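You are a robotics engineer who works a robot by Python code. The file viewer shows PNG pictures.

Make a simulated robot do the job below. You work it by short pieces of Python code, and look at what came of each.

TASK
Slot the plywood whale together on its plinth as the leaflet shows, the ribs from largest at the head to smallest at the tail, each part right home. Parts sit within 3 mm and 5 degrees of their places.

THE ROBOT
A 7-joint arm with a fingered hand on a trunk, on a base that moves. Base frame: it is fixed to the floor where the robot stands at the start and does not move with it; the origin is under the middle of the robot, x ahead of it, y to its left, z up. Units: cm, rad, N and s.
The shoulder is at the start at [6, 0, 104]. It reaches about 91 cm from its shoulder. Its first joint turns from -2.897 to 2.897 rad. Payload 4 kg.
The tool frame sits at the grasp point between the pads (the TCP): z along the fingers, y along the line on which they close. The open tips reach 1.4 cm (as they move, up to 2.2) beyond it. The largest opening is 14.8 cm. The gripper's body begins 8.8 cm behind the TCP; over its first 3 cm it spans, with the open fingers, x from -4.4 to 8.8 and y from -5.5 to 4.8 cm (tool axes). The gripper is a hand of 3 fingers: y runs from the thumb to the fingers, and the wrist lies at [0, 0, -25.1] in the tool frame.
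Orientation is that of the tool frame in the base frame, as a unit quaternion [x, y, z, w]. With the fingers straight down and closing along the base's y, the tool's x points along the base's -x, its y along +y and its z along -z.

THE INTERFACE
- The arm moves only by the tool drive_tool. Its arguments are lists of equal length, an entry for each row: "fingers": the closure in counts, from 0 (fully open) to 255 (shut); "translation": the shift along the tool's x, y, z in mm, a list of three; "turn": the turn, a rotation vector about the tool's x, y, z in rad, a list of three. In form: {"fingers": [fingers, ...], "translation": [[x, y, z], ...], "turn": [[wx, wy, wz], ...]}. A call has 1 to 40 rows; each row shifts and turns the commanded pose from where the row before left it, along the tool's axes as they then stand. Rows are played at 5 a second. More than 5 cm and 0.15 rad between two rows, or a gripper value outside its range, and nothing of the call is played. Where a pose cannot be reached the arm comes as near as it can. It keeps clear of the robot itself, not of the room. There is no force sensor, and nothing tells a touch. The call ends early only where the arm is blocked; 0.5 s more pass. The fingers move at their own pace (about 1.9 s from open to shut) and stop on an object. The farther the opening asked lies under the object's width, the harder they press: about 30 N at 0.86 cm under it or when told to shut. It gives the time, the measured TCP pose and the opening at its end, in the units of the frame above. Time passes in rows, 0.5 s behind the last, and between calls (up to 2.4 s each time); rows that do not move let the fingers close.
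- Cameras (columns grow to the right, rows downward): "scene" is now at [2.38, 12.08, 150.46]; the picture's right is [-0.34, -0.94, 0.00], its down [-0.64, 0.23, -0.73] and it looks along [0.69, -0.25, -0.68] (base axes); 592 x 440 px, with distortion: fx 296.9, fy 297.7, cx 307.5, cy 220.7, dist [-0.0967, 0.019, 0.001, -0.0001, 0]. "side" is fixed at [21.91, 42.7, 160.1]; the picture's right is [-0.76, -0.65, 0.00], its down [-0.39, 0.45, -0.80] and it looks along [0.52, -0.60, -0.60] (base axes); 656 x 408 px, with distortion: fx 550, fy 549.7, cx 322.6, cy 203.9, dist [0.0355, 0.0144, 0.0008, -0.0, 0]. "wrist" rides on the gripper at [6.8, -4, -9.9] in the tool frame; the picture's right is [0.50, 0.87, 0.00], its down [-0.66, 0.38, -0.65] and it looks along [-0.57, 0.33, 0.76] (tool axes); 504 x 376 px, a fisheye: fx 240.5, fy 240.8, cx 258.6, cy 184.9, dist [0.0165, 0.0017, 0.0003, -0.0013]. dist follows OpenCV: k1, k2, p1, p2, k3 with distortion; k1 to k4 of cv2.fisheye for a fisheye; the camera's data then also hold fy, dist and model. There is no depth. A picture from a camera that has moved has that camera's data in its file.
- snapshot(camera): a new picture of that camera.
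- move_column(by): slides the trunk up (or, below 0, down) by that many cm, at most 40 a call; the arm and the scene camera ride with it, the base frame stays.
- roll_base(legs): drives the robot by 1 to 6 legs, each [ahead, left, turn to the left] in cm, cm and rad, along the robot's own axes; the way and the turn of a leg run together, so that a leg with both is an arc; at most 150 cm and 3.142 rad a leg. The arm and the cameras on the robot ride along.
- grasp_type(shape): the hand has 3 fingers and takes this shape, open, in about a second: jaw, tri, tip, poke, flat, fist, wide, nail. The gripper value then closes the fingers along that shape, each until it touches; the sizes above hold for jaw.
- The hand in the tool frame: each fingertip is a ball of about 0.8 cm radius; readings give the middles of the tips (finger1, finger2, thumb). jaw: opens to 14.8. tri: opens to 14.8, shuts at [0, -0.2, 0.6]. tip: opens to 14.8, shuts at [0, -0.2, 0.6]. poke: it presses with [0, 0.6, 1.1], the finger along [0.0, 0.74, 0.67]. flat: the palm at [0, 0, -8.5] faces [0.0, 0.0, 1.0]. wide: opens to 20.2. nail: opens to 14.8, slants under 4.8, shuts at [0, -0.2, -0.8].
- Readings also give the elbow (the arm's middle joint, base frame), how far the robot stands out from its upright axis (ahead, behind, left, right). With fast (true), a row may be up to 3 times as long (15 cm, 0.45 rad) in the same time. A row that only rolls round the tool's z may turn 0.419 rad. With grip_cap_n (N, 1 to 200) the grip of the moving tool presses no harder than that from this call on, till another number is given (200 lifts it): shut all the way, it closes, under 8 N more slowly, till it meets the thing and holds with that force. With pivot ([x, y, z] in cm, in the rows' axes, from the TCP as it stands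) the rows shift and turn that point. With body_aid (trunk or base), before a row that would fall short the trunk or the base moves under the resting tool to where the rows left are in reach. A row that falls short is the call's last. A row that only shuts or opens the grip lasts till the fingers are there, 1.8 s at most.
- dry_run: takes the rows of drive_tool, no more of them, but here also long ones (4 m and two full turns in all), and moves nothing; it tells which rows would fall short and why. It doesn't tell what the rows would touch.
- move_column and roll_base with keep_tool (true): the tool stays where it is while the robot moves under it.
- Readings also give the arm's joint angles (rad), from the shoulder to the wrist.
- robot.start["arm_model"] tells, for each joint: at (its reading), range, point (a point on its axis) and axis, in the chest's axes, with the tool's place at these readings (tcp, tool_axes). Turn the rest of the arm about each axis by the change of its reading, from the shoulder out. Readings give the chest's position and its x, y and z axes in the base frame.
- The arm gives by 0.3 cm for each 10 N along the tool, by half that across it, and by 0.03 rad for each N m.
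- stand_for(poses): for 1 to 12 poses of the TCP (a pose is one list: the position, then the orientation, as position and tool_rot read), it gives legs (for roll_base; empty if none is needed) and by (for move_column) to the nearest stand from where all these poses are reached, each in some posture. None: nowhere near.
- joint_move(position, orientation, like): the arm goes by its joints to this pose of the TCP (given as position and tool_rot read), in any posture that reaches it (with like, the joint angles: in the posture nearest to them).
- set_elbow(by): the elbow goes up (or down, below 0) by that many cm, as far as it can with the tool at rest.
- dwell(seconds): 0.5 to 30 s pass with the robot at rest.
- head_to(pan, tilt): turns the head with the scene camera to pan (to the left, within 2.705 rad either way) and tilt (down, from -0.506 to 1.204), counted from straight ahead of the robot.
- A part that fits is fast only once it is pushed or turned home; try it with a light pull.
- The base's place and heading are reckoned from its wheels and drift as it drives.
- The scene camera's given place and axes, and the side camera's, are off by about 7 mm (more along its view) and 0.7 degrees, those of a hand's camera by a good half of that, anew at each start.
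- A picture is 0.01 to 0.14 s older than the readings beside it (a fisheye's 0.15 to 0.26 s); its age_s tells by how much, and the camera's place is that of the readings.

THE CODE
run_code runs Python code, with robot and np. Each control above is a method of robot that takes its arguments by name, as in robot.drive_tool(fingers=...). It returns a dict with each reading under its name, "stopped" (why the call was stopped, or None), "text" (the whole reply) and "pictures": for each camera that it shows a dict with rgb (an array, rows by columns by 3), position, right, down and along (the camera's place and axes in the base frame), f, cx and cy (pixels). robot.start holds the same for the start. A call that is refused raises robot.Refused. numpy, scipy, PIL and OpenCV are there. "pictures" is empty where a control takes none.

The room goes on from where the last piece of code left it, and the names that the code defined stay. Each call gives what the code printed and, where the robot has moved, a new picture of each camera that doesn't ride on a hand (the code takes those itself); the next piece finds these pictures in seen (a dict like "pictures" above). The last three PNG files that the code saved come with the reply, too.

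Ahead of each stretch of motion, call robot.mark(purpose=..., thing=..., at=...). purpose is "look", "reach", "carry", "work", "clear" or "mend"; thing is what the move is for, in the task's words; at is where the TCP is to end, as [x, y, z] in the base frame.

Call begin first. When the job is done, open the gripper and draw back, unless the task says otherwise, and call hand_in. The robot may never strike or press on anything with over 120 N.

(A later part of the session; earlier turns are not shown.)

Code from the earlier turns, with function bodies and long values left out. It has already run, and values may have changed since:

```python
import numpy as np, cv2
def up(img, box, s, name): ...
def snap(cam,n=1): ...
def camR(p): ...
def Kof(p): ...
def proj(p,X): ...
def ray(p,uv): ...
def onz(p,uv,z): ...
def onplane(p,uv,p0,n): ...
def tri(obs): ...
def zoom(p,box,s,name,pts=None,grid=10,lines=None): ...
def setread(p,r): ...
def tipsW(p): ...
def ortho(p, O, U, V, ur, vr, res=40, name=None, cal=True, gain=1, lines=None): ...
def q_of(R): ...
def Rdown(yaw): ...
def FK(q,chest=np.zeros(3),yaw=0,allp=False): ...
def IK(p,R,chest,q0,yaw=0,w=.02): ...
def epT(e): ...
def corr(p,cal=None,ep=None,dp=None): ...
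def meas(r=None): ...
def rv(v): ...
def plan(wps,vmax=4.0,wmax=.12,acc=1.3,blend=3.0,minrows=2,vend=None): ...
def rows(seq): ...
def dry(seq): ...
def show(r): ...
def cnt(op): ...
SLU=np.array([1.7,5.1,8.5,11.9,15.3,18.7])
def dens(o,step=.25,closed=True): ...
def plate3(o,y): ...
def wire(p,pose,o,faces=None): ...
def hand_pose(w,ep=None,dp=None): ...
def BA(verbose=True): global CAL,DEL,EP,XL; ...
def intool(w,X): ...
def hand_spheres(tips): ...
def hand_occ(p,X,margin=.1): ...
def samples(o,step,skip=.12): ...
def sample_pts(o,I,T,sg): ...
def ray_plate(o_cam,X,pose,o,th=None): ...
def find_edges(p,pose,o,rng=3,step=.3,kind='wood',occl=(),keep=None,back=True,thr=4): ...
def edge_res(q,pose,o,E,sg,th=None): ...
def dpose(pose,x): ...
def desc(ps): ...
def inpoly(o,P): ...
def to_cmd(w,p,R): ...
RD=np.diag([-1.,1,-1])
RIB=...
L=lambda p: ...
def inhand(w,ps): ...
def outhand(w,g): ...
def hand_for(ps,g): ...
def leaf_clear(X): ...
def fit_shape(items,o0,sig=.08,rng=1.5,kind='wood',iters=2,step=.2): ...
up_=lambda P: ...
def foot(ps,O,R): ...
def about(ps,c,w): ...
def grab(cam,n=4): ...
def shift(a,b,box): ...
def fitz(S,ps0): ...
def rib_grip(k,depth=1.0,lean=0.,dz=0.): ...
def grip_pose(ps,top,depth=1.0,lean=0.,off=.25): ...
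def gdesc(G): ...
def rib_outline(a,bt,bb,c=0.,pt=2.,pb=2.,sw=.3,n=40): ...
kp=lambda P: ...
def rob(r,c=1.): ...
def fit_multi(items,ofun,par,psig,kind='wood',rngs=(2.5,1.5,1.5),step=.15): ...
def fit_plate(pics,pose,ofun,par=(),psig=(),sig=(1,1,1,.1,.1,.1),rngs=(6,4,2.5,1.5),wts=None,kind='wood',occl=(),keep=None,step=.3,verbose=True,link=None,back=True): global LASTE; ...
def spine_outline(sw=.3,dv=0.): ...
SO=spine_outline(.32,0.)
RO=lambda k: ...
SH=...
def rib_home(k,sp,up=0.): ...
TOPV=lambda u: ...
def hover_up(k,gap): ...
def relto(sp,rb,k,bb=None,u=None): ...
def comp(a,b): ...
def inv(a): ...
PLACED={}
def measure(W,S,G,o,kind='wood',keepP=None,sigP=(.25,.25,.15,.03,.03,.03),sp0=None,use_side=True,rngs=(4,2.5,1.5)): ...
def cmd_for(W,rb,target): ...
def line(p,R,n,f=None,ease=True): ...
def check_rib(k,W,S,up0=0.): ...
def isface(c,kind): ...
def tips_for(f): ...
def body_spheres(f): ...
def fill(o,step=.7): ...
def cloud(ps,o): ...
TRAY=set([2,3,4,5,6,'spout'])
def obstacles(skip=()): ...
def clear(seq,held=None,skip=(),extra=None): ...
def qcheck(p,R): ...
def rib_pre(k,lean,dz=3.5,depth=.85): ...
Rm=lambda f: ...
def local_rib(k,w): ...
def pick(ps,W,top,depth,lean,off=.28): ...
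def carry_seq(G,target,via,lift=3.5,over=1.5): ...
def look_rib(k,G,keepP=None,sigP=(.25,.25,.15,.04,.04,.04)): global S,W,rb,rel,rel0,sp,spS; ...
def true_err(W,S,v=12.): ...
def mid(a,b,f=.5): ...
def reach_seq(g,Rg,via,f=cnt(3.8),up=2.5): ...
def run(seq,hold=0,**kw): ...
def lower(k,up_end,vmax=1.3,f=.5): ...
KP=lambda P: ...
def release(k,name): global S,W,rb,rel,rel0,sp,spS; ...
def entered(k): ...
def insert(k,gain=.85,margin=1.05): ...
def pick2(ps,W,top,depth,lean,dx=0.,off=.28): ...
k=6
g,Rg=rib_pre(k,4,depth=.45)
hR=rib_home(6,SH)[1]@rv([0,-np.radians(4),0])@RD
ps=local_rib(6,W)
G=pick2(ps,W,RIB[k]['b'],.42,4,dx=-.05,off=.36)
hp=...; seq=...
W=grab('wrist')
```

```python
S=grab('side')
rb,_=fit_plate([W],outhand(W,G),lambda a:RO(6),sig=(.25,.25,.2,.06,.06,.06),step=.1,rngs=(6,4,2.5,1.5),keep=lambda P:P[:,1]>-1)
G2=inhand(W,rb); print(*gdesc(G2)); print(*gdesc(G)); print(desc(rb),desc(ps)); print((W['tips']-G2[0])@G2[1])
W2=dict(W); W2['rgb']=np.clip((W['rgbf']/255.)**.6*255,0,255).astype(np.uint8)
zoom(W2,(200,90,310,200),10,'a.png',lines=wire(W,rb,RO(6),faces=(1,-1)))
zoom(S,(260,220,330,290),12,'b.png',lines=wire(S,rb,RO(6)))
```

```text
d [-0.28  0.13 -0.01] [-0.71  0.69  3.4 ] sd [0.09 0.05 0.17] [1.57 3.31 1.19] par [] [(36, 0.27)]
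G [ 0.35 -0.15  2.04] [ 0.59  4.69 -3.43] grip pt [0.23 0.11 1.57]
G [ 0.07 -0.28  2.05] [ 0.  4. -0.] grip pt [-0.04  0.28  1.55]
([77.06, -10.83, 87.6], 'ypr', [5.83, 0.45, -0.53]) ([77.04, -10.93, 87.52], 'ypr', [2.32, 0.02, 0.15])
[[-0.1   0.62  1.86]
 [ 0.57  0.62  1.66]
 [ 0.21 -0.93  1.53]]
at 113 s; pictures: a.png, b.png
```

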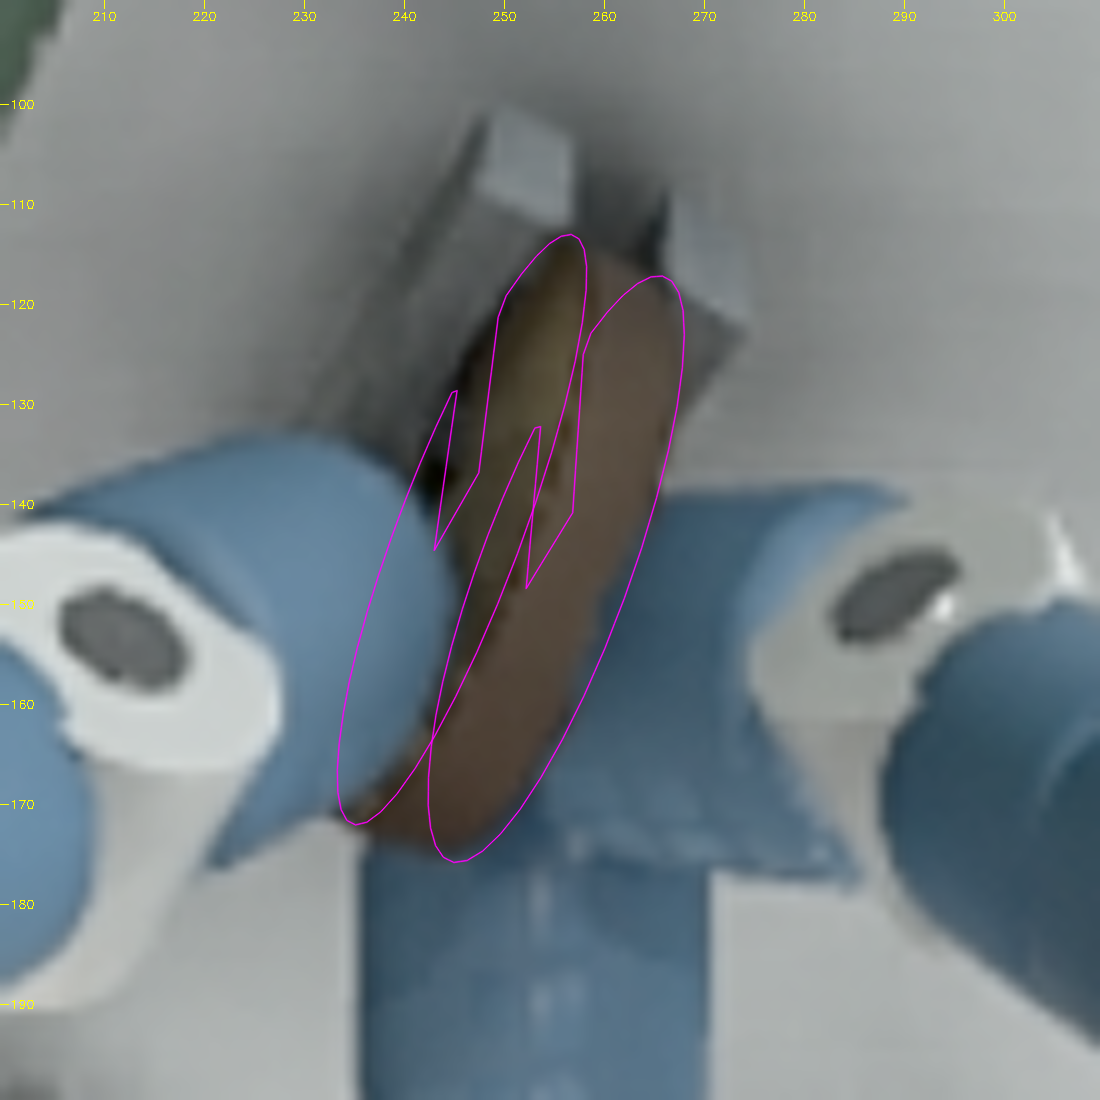

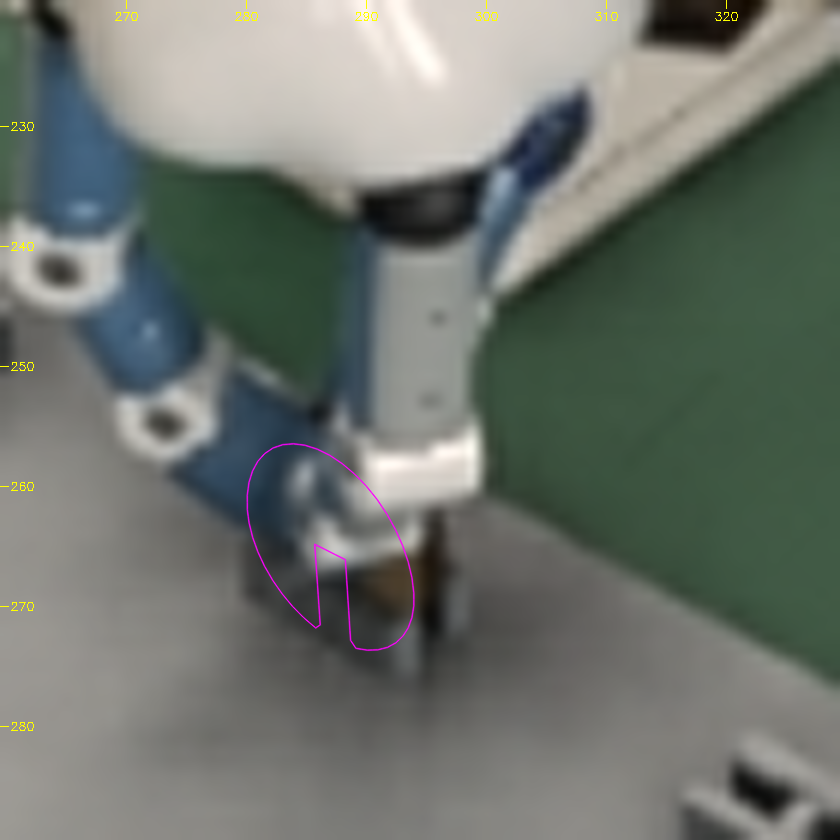

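```python
G=[.5*(G[0]+G2[0]),G[1]]
seq,hp=carry_seq(G,rib_home(k,SH,hover_up(k,1.0)),[(73.5,-22,101.5,.4),(70.2,-38,106.5,.9),(70,-51,105.2,1)],lift=4.5,over=1.8); dry(seq); clear(seq,(G,RO(k)))
robot.mark(purpose='carry',thing='rib 6',at=(hp-[0,0,3.5]).tolist())
run(seq,hold=1); look_rib(k,G,sigP=(.25,.25,.15,.06,.06,.06))
```

```text
19 rows: every row is in reach
fingertips at the last pose, as now bent (base frame): [[69.9, -58.9, 101.3], [70.5, -58.9, 101.1], [70.2, -60.5, 101.0]]
clearance (cm,row): {'spine': (0.4, 18), 'placed1': (1.6, 11), 'placed2': (2.0, 12), 'placed3': (2.2, 13), 'placed4': (2.2, 14), 'placed5': (1.9, 16)} lowest z 85.7
t 117.0 pos [ 70.11 -59.32 101.37] err [-0.08  0.01 -0.08] rot err [ 0.16 -0.07  0.25] open 0.69 stopped None
 tips [[0.33, 0.49, 0.19], [-0.32, 0.53, 0.44], [-0.04, -1.04, 0.53]] q [0.279, 0.92, -0.728, 1.115, 0.646, 1.258, -2.576] chest [15.2, -24.61, 113.82]
d [ 0.02  0.01 -0.04] [-0.04  0.    0.13] sd [0.04 0.02 0.07] [0.57 1.48 0.85] par [] [(62, 0.16), (38, 0.34)]
n 62 235 spine ([69.32, -40.64, 86.45], 'ypr', [-87.71, -0.03, -0.2]) side ([69.44, -41.03, 86.4], 'ypr', [-87.64, -0.28, 0.2])
part in spine frame: centre [-0.12 -0.11  4.98] mouth [-0.17 -0.11  3.03] rot(u,n,z) deg [-0.11  1.32 -0.77]
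part in spine frame: centre [-0.14 -0.09  4.93] mouth [-0.18 -0.09  2.98] rot(u,n,z) deg [-0.11  1.28 -0.64]
G [ 0.26 -0.08  2.05] [-1.23  4.51  0.95] grip pt [0.13 0.12 1.57]
at 117 s; pictures: scene, side, b.png, a.png
```

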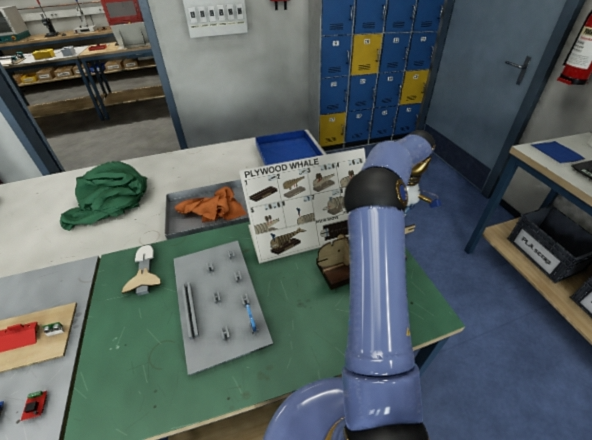

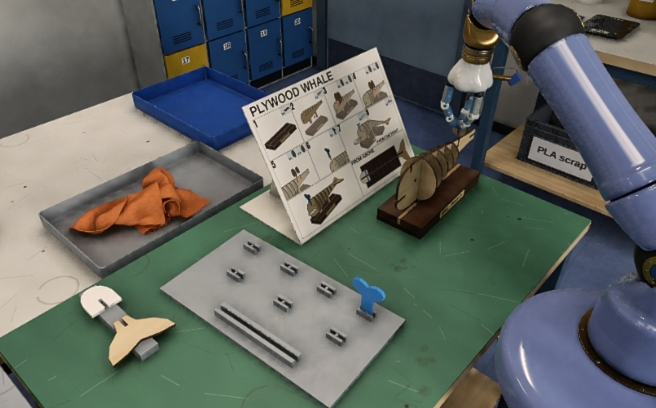

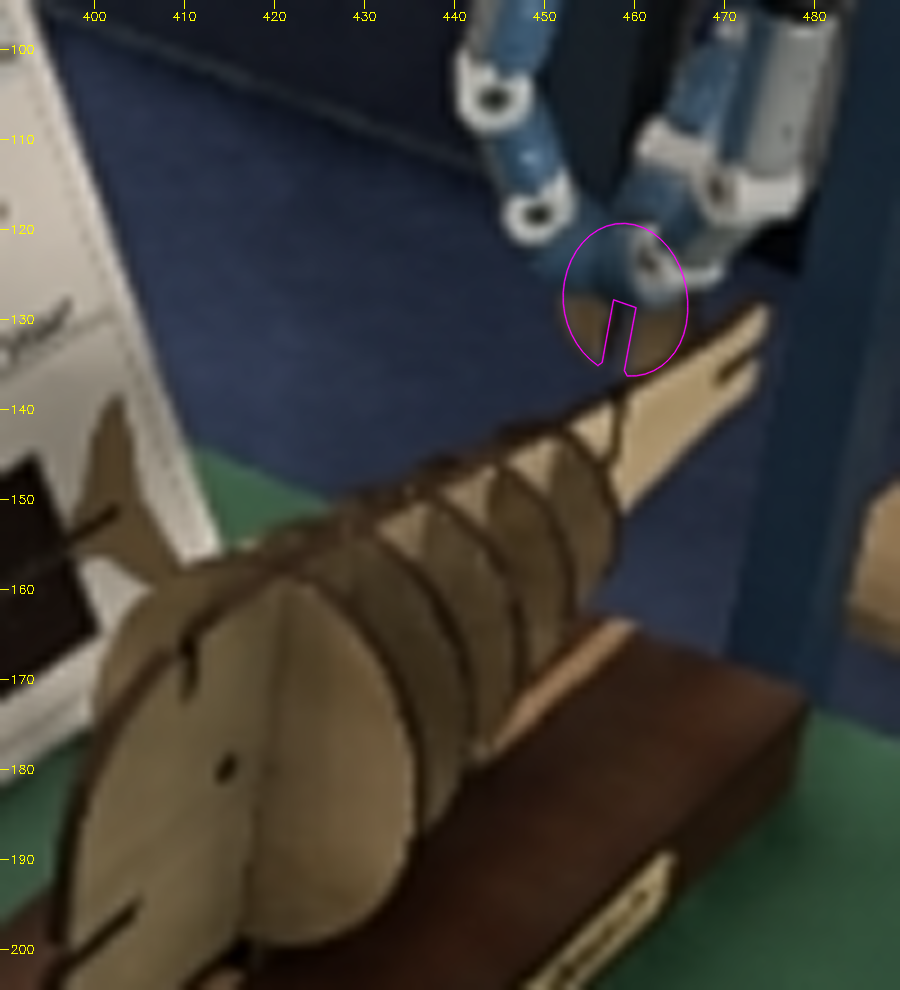

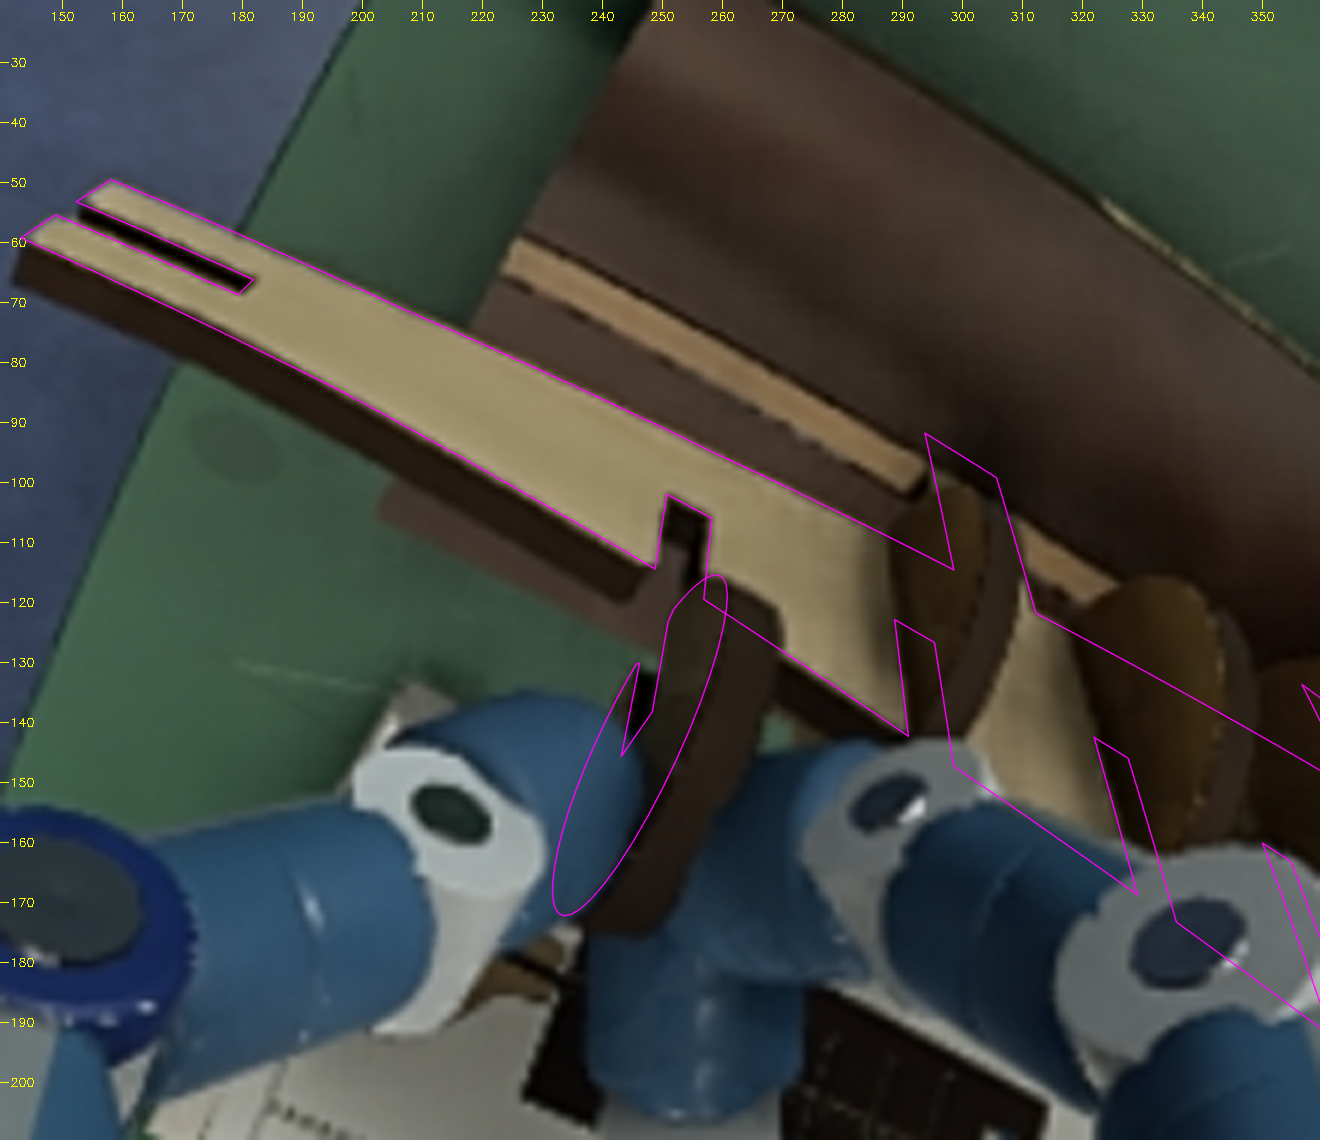

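```python
def bright(W,g=.55):
    W2=dict(W); W2['rgb']=np.clip((np.clip(W['rgbf'],0,255)/255.)**g*255,0,255).astype(np.uint8); return W2
W=grab('wrist',8)
zoom(bright(W),(215,95,295,185),13,'a.png',lines=wire(W,rb,RO(6),faces=(1,-1)))
zoom(bright(W),(215,95,295,185),13,'b.png')
```

```text
at 117 s; pictures: a.png, b.png
```

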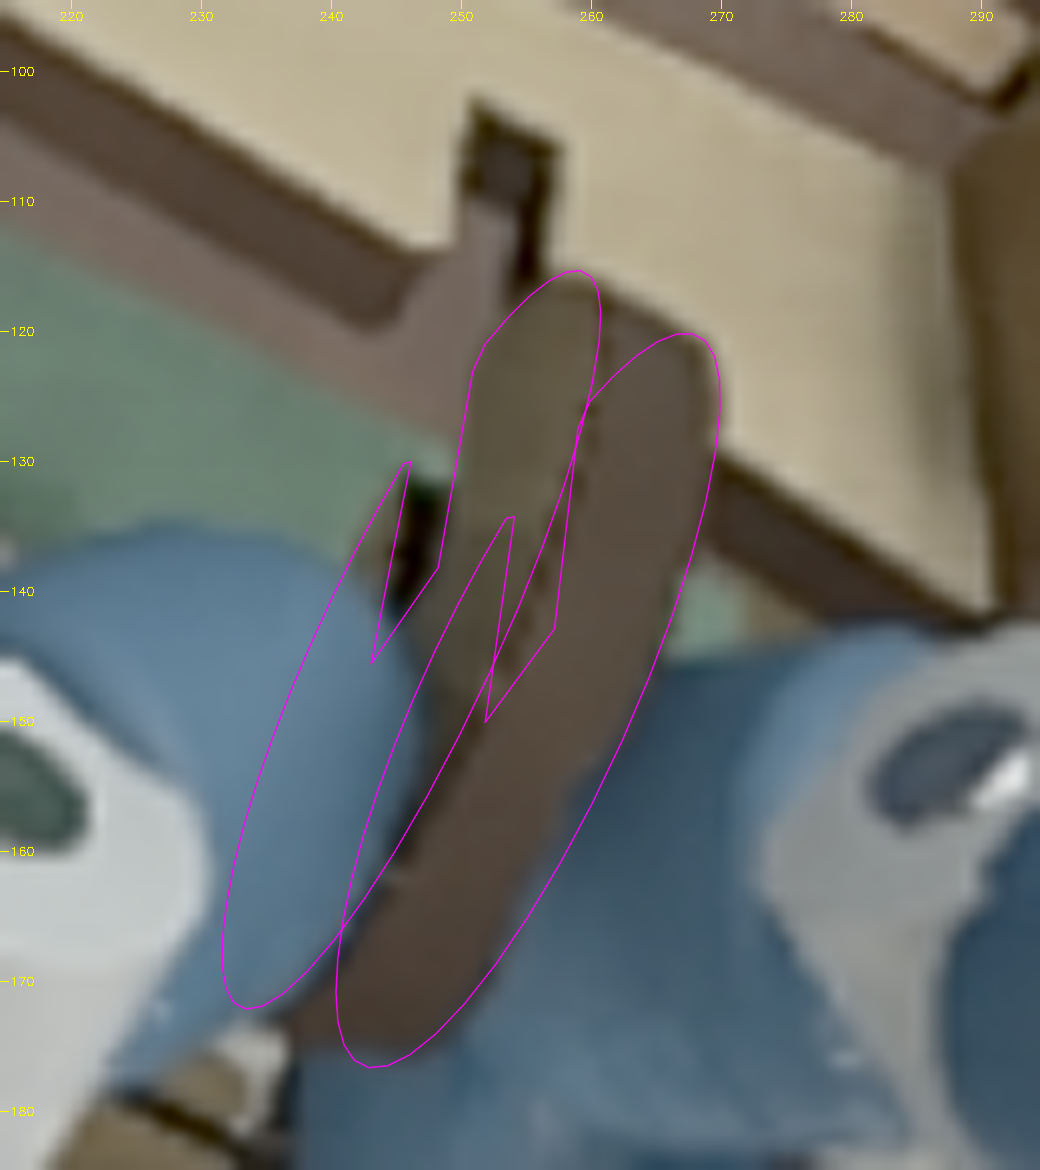

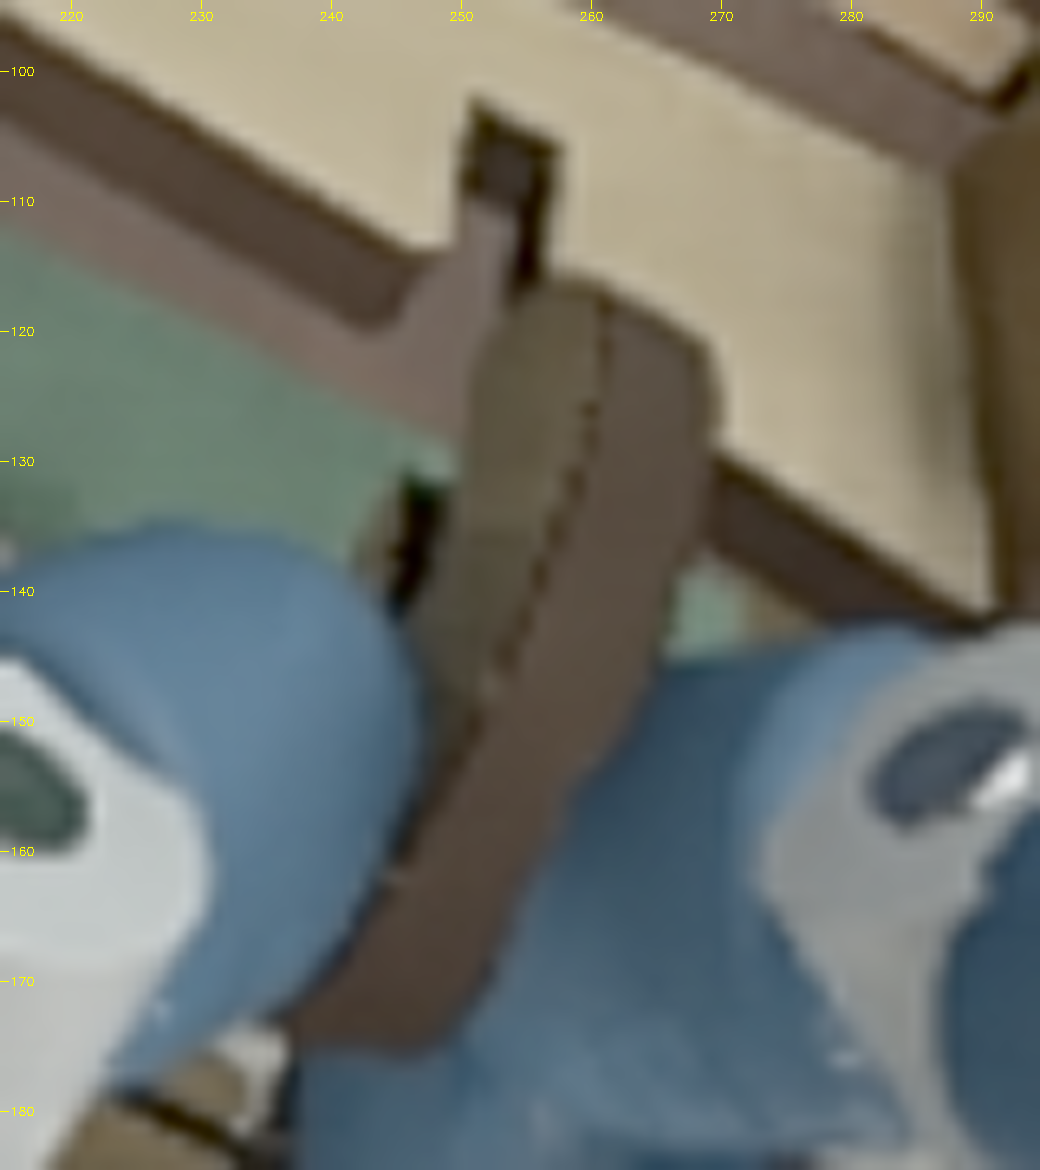

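```python
G=lower(k,TOPV(SLU[k-1])-8+.45,vmax=1.1); look_rib(k,G,keepP=KP,sigP=(.06,.06,.06,.01,.01,.02))
```

```text
[ 0.1  -0.08 -0.5 ]
t 118.3 pos [ 70.22 -59.5   99.  ] err [-0.06 -0.09  0.01] rot err [-0.07  0.18  0.17] open 0.69 stopped None
 tips [[0.33, 0.49, 0.19], [-0.32, 0.53, 0.44], [-0.04, -1.04, 0.53]] q [0.267, 0.937, -0.716, 1.164, 0.644, 1.178, -2.595] chest [15.2, -24.62, 113.82]
d [-0.    0.02  0.  ] [-0.16 -0.04  0.73] sd [0.07 0.05 0.14] [0.73 1.7  1.4 ] par [] [(39, 0.19), (12, 0.22)]
n 38 209 spine ([69.35, -40.77, 86.37], 'ypr', [-87.75, -0.03, -0.01]) side ([69.44, -41.03, 86.4], 'ypr', [-87.64, -0.26, 0.19])
part in spine frame: centre [ 0.04 -0.05  2.67] mouth [ 0.05 -0.06  0.71] rot(u,n,z) deg [-0.36 -0.29  0.1 ]
part in spine frame: centre [ 0.02 -0.05  2.67] mouth [ 0.04 -0.06  0.72] rot(u,n,z) deg [-0.32 -0.45  0.83]
G [ 0.28 -0.05  2.02] [-1.05  4.45  0.09] grip pt [0.16 0.08 1.53]
at 118 s; pictures: scene, side, b.png, a.png
```

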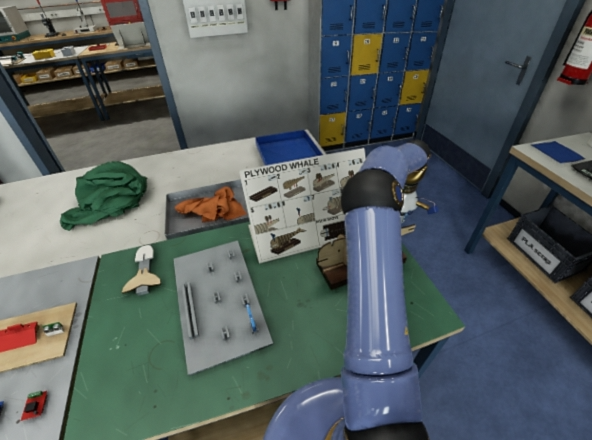

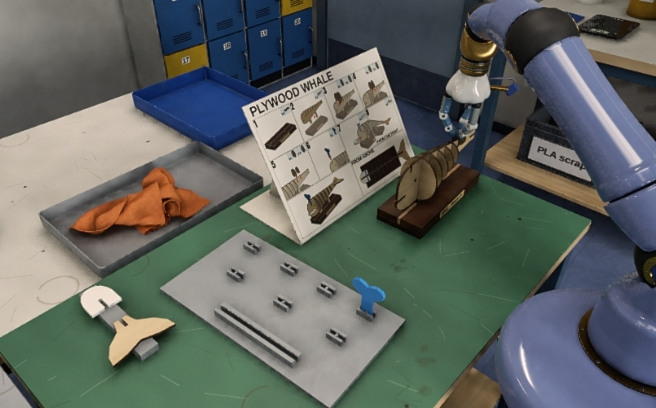

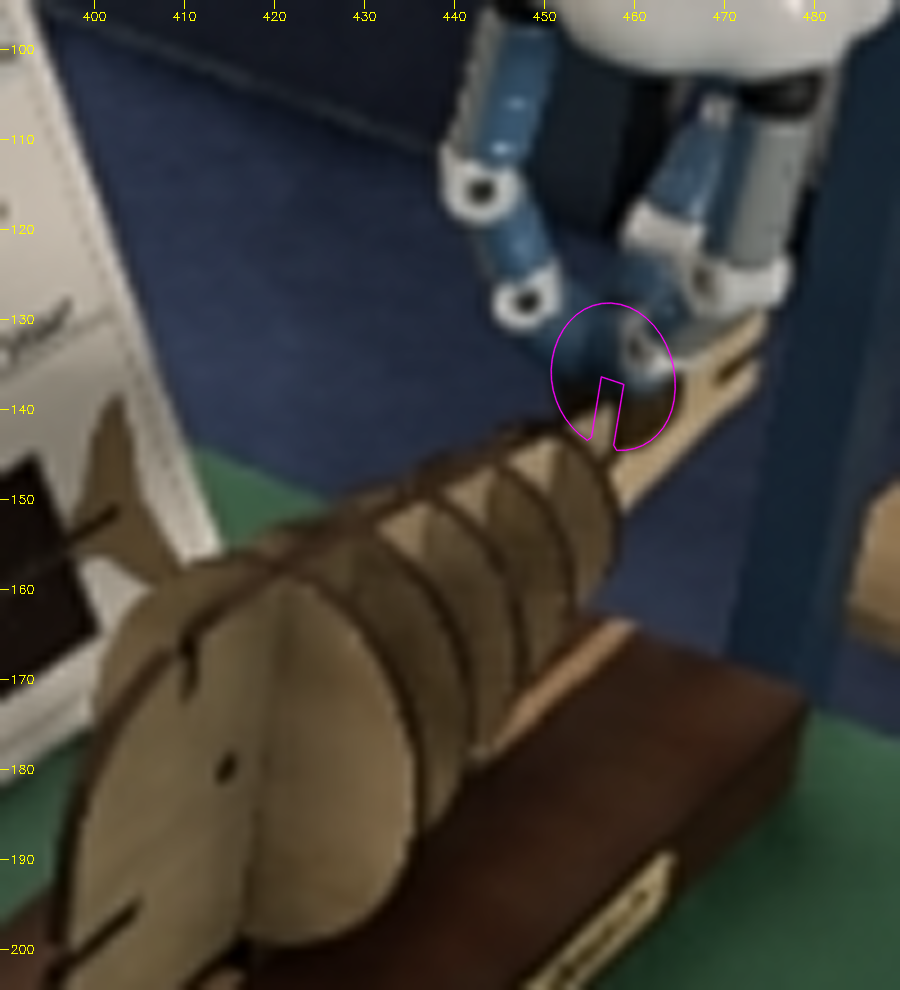

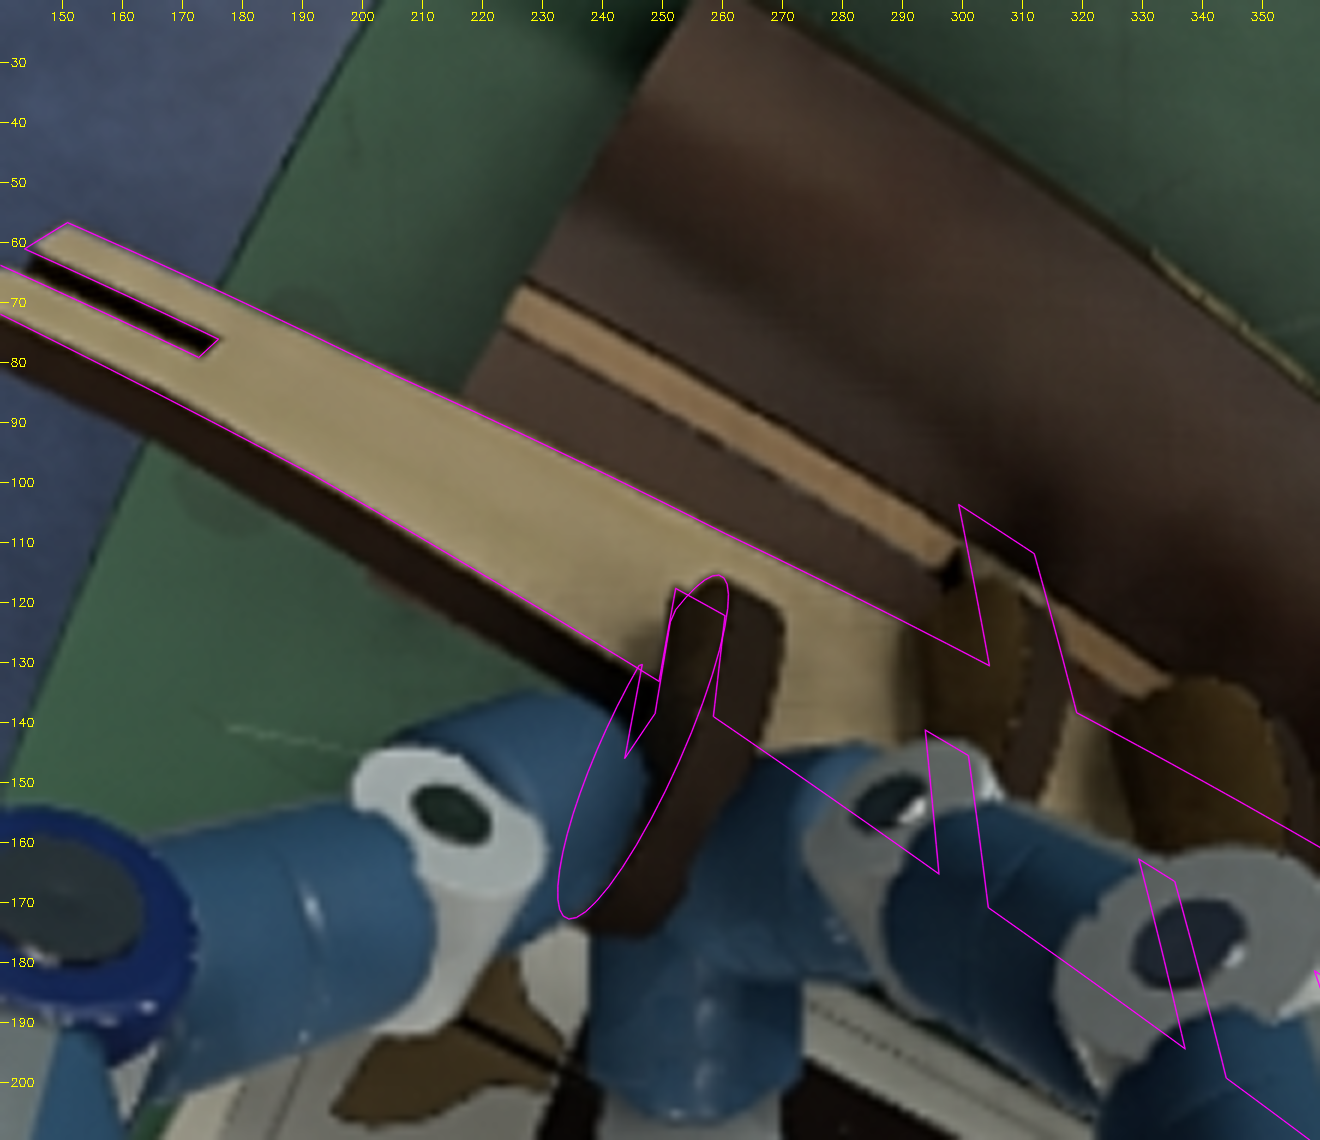

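```python
G=insert(k,gain=.75,margin=.92); look_rib(k,G,keepP=KP,sigP=(.06,.06,.1,.02,.02,.02))
print('entered',entered(k))
```

```text
shift [ 0.04  0.02 -0.  ] up 2.666845444192173 to 1.4825282293232789 engaged 0.5674717706767218 0.4698682648340984
t 119.4 pos [ 70.36 -59.52  98.07] err [ 0.04 -0.13  0.27] rot err [-0.17  0.06 -0.06] open 0.69 stopped None
 tips [[0.33, 0.49, 0.19], [-0.38, 0.57, 0.25], [-0.04, -1.04, 0.53]] q [0.272, 0.949, -0.707, 1.166, 0.648, 1.161, -2.597] chest [15.16, -24.6, 113.84]
d [-0.05 -0.01  0.11] [ 0.21 -0.03  0.51] sd [0.07 0.05 0.14] [0.69 1.7  1.38] par [] [(41, 0.16), (11, 0.04)]
n 44 192 spine ([69.41, -40.67, 86.52], 'ypr', [-88.07, 0.17, -0.09]) side ([69.45, -41.11, 86.5], 'ypr', [-87.79, 0.15, -0.06])
part in spine frame: centre [0.14 0.1  1.67] mouth [ 0.18  0.1  -0.28] rot(u,n,z) deg [-0.07 -1.12  0.52]
part in spine frame: centre [0.15 0.05 1.78] mouth [ 0.18  0.05 -0.18] rot(u,n,z) deg [-0.05 -0.91  1.04]
G [ 0.33 -0.09  1.89] [-0.93  4.39  0.14] grip pt [0.22 0.12 1.41]
entered False
at 120 s; pictures: scene, side, b.png, a.png
```

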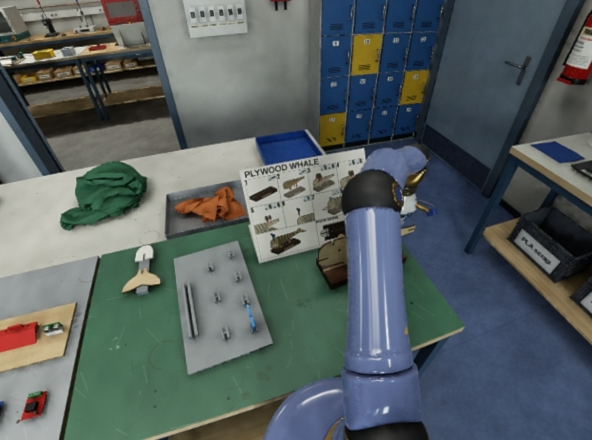

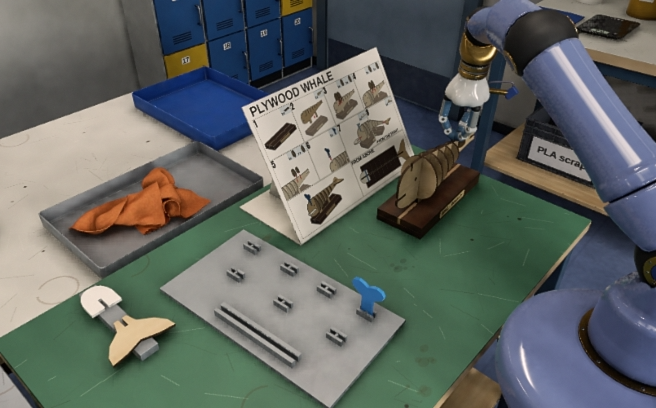

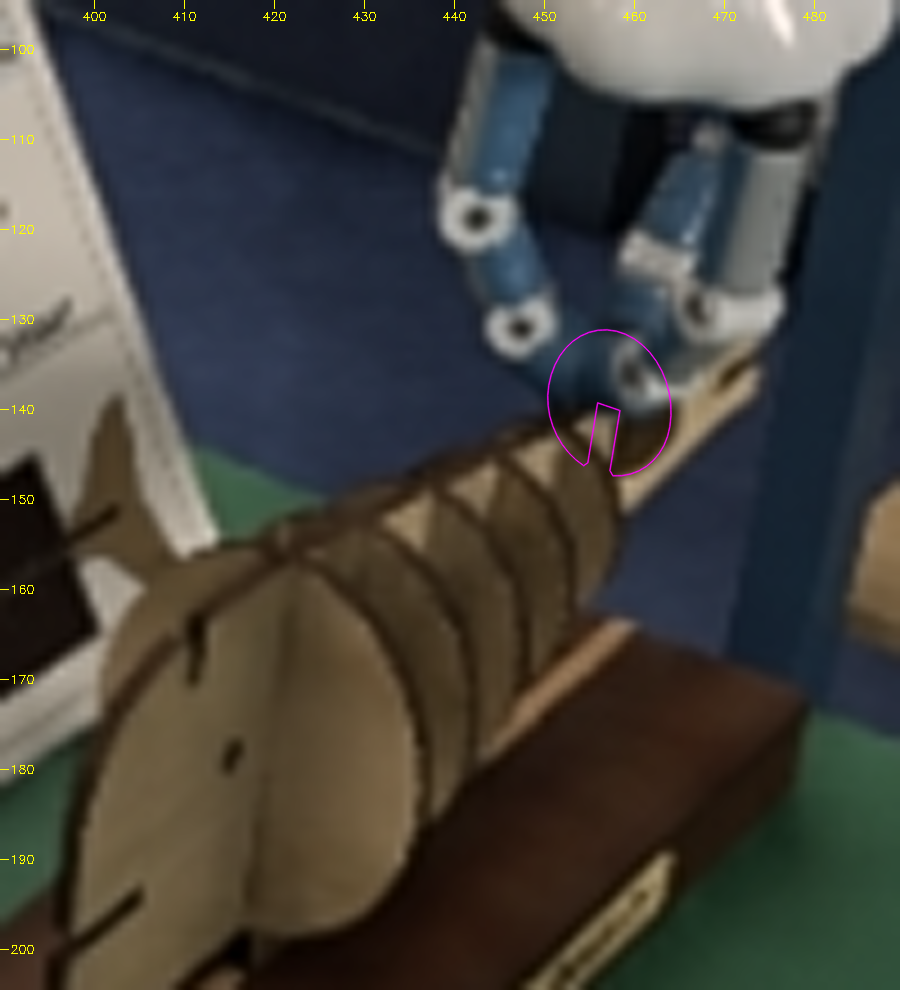

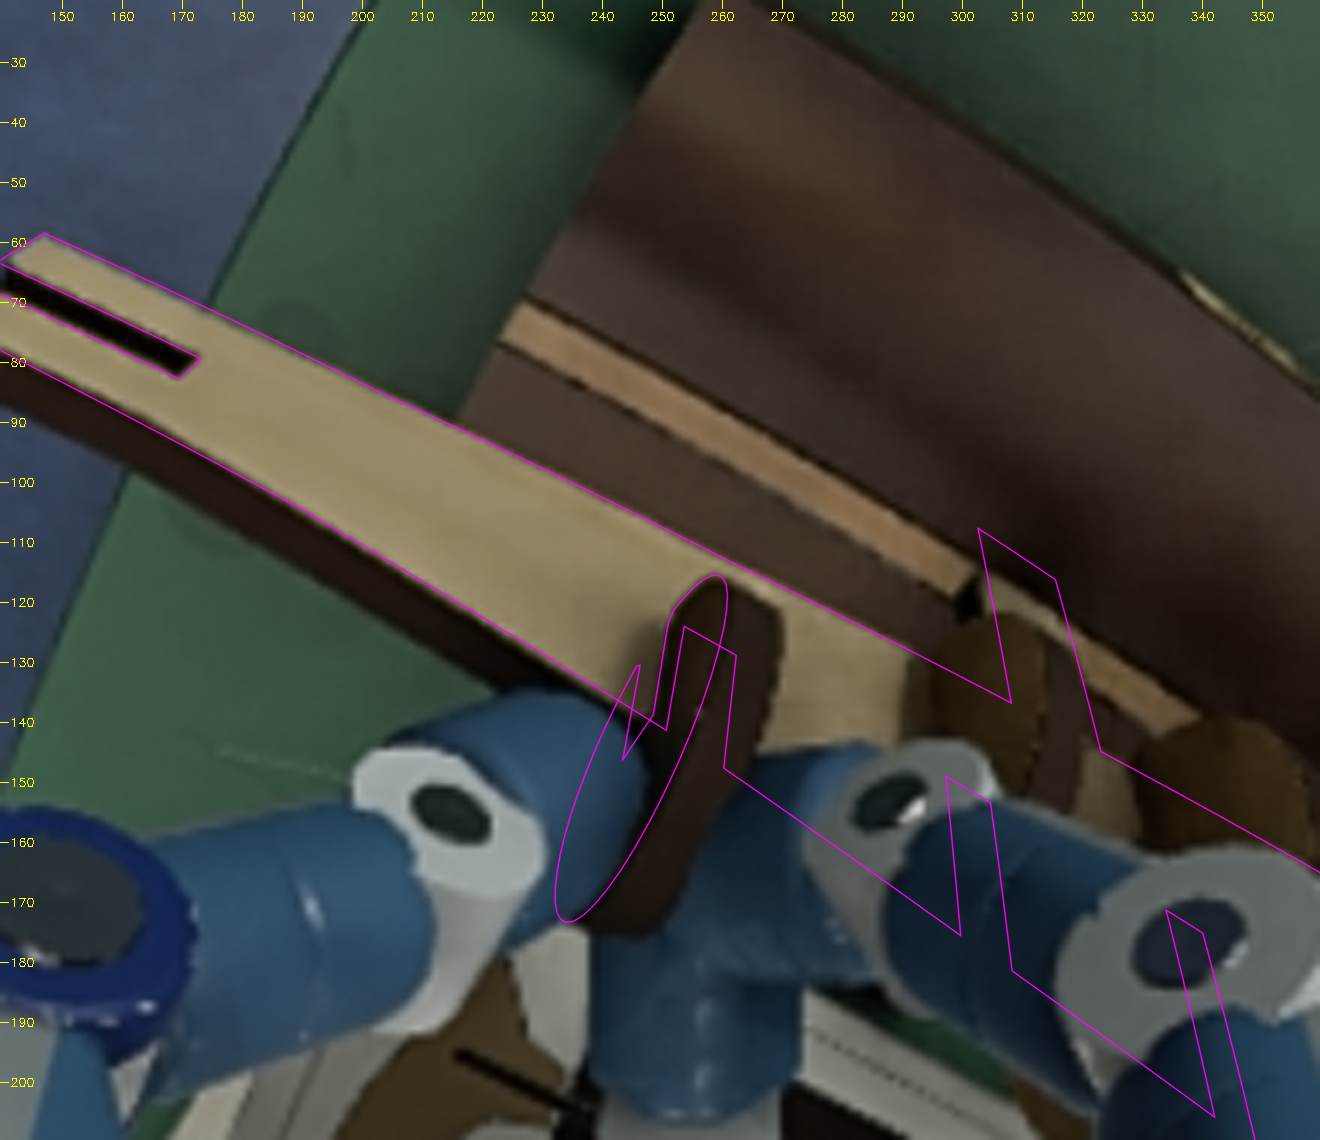

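```python
W=grab('wrist',8); S=grab('side',8)
oc=lambda sp:[(comp(sp,r_),o_) for r_,o_ in PLACED.values()]
rbW=outhand(W,G)
sp1,_=fit_plate([W],SH,lambda a:SO,sig=(.3,.3,.3,.02,.03,.006),occl=[(rbW,RO(6))]+oc(SH),keep=lambda P:P[:,1]>2.2)
sp2,_=fit_plate([S],SH,lambda a:SO,sig=(.3,.05,.4,.02,.03,.004),occl=[(rbW,RO(6))]+oc(SH),keep=lambda P:P[:,1]>2.2,rngs=(3,2,1.5))
print(desc(sp1),desc(sp2),desc(SH)); relto(sp1,rbW,6)
print((W['tips']@hand_pose(W)[1].T+hand_pose(W)[0]-sp1[0])@sp1[1], TOPV(18.7),TOPV(17.9),TOPV(19.7))
zoom(bright(W,.7),(130,40,360,200),6,'a.png',lines=wire(W,sp1,SO)+wire(W,rbW,RO(6)))
zoom(bright(S,.7),(385,115,485,225),10,'b.png',lines=wire(S,sp2,SO))
zoom(bright(S,.6),(440,120,480,160),24,'c.png')
print(np.round(SO,2).tolist())
```

```text
d [-0.33 -0.04  0.19] [-0.37  1.17 -0.05] sd [0.02 0.04 0.03] [0.21 0.13 0.08] par [] [(194, 0.23)]
d [ 0.05 -0.01  0.25] [-0.1   0.93 -0.08] sd [0.14 0.05 0.1 ] [0.29 0.24 0.13] par [] [(260, 0.14)]
([69.39, -40.68, 86.56], 'ypr', [-87.67, 0.91, -0.1]) ([69.44, -41.05, 86.62], 'ypr', [-87.69, 0.68, 0.18]) ([69.45, -41.01, 86.37], 'ypr', [-87.62, -0.26, 0.28])
part in spine frame: centre [-0.01  0.    1.86] mouth [ 0.04 -0.   -0.09] rot(u,n,z) deg [-0.13 -1.45  0.32]
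[[18.06 -0.2  11.65]
 [17.97  0.51 11.64]
 [19.6   0.22 11.41]] 10.05 10.207142857142857 9.9125
[[-6.7, 7.3], [-6.7, 10.5], [-6.1, 11.9], [-4.9, 13.0], [-3.02, 13.5], [-3.02, 12.0], [-2.38, 12.0], [-2.38, 13.53], [-1.0, 13.55], [1.38, 13.4], [1.38, 8.0], [2.02, 8.0], [2.02, 13.35], [4.78, 12.85], [4.78, 8.0], [5.42, 8.0], [5.42, 12.75], [8.18, 12.1], [8.18, 8.0], [8.82, 8.0], [8.82, 12.0], [11.58, 11.45], [11.58, 8.0], [12.22, 8.0], [12.22, 11.35], [14.98, 10.8], [14.98, 8.0], [15.62, 8.0], [15.62, 10.7], [18.38, 10.1], [18.38, 8.0], [19.02, 8.0], [19.02, 10.0], [23.0, 9.5], [27.3, 9.25], [27.3, 8.3], [24.8, 8.3], [24.8, 7.7], [27.3, 7.7], [27.3, 6.6], [23.0, 6.5], [18.5, 6.0], [14.35, 5.3], [14.35, 0.0], [12.75, 0.0], [12.75, 5.05], [4.75, 3.6], [4.75, 0.0], [2.15, 0.0], [2.15, 3.2], [-1.5, 3.15], [-4.0, 3.6], [-5.7, 4.7], [-6.7, 6.0], [-6.7, 6.7], [-3.8, 6.7], [-3.8, 7.3]]
at 120 s; pictures: a.png, b.png, c.png
```

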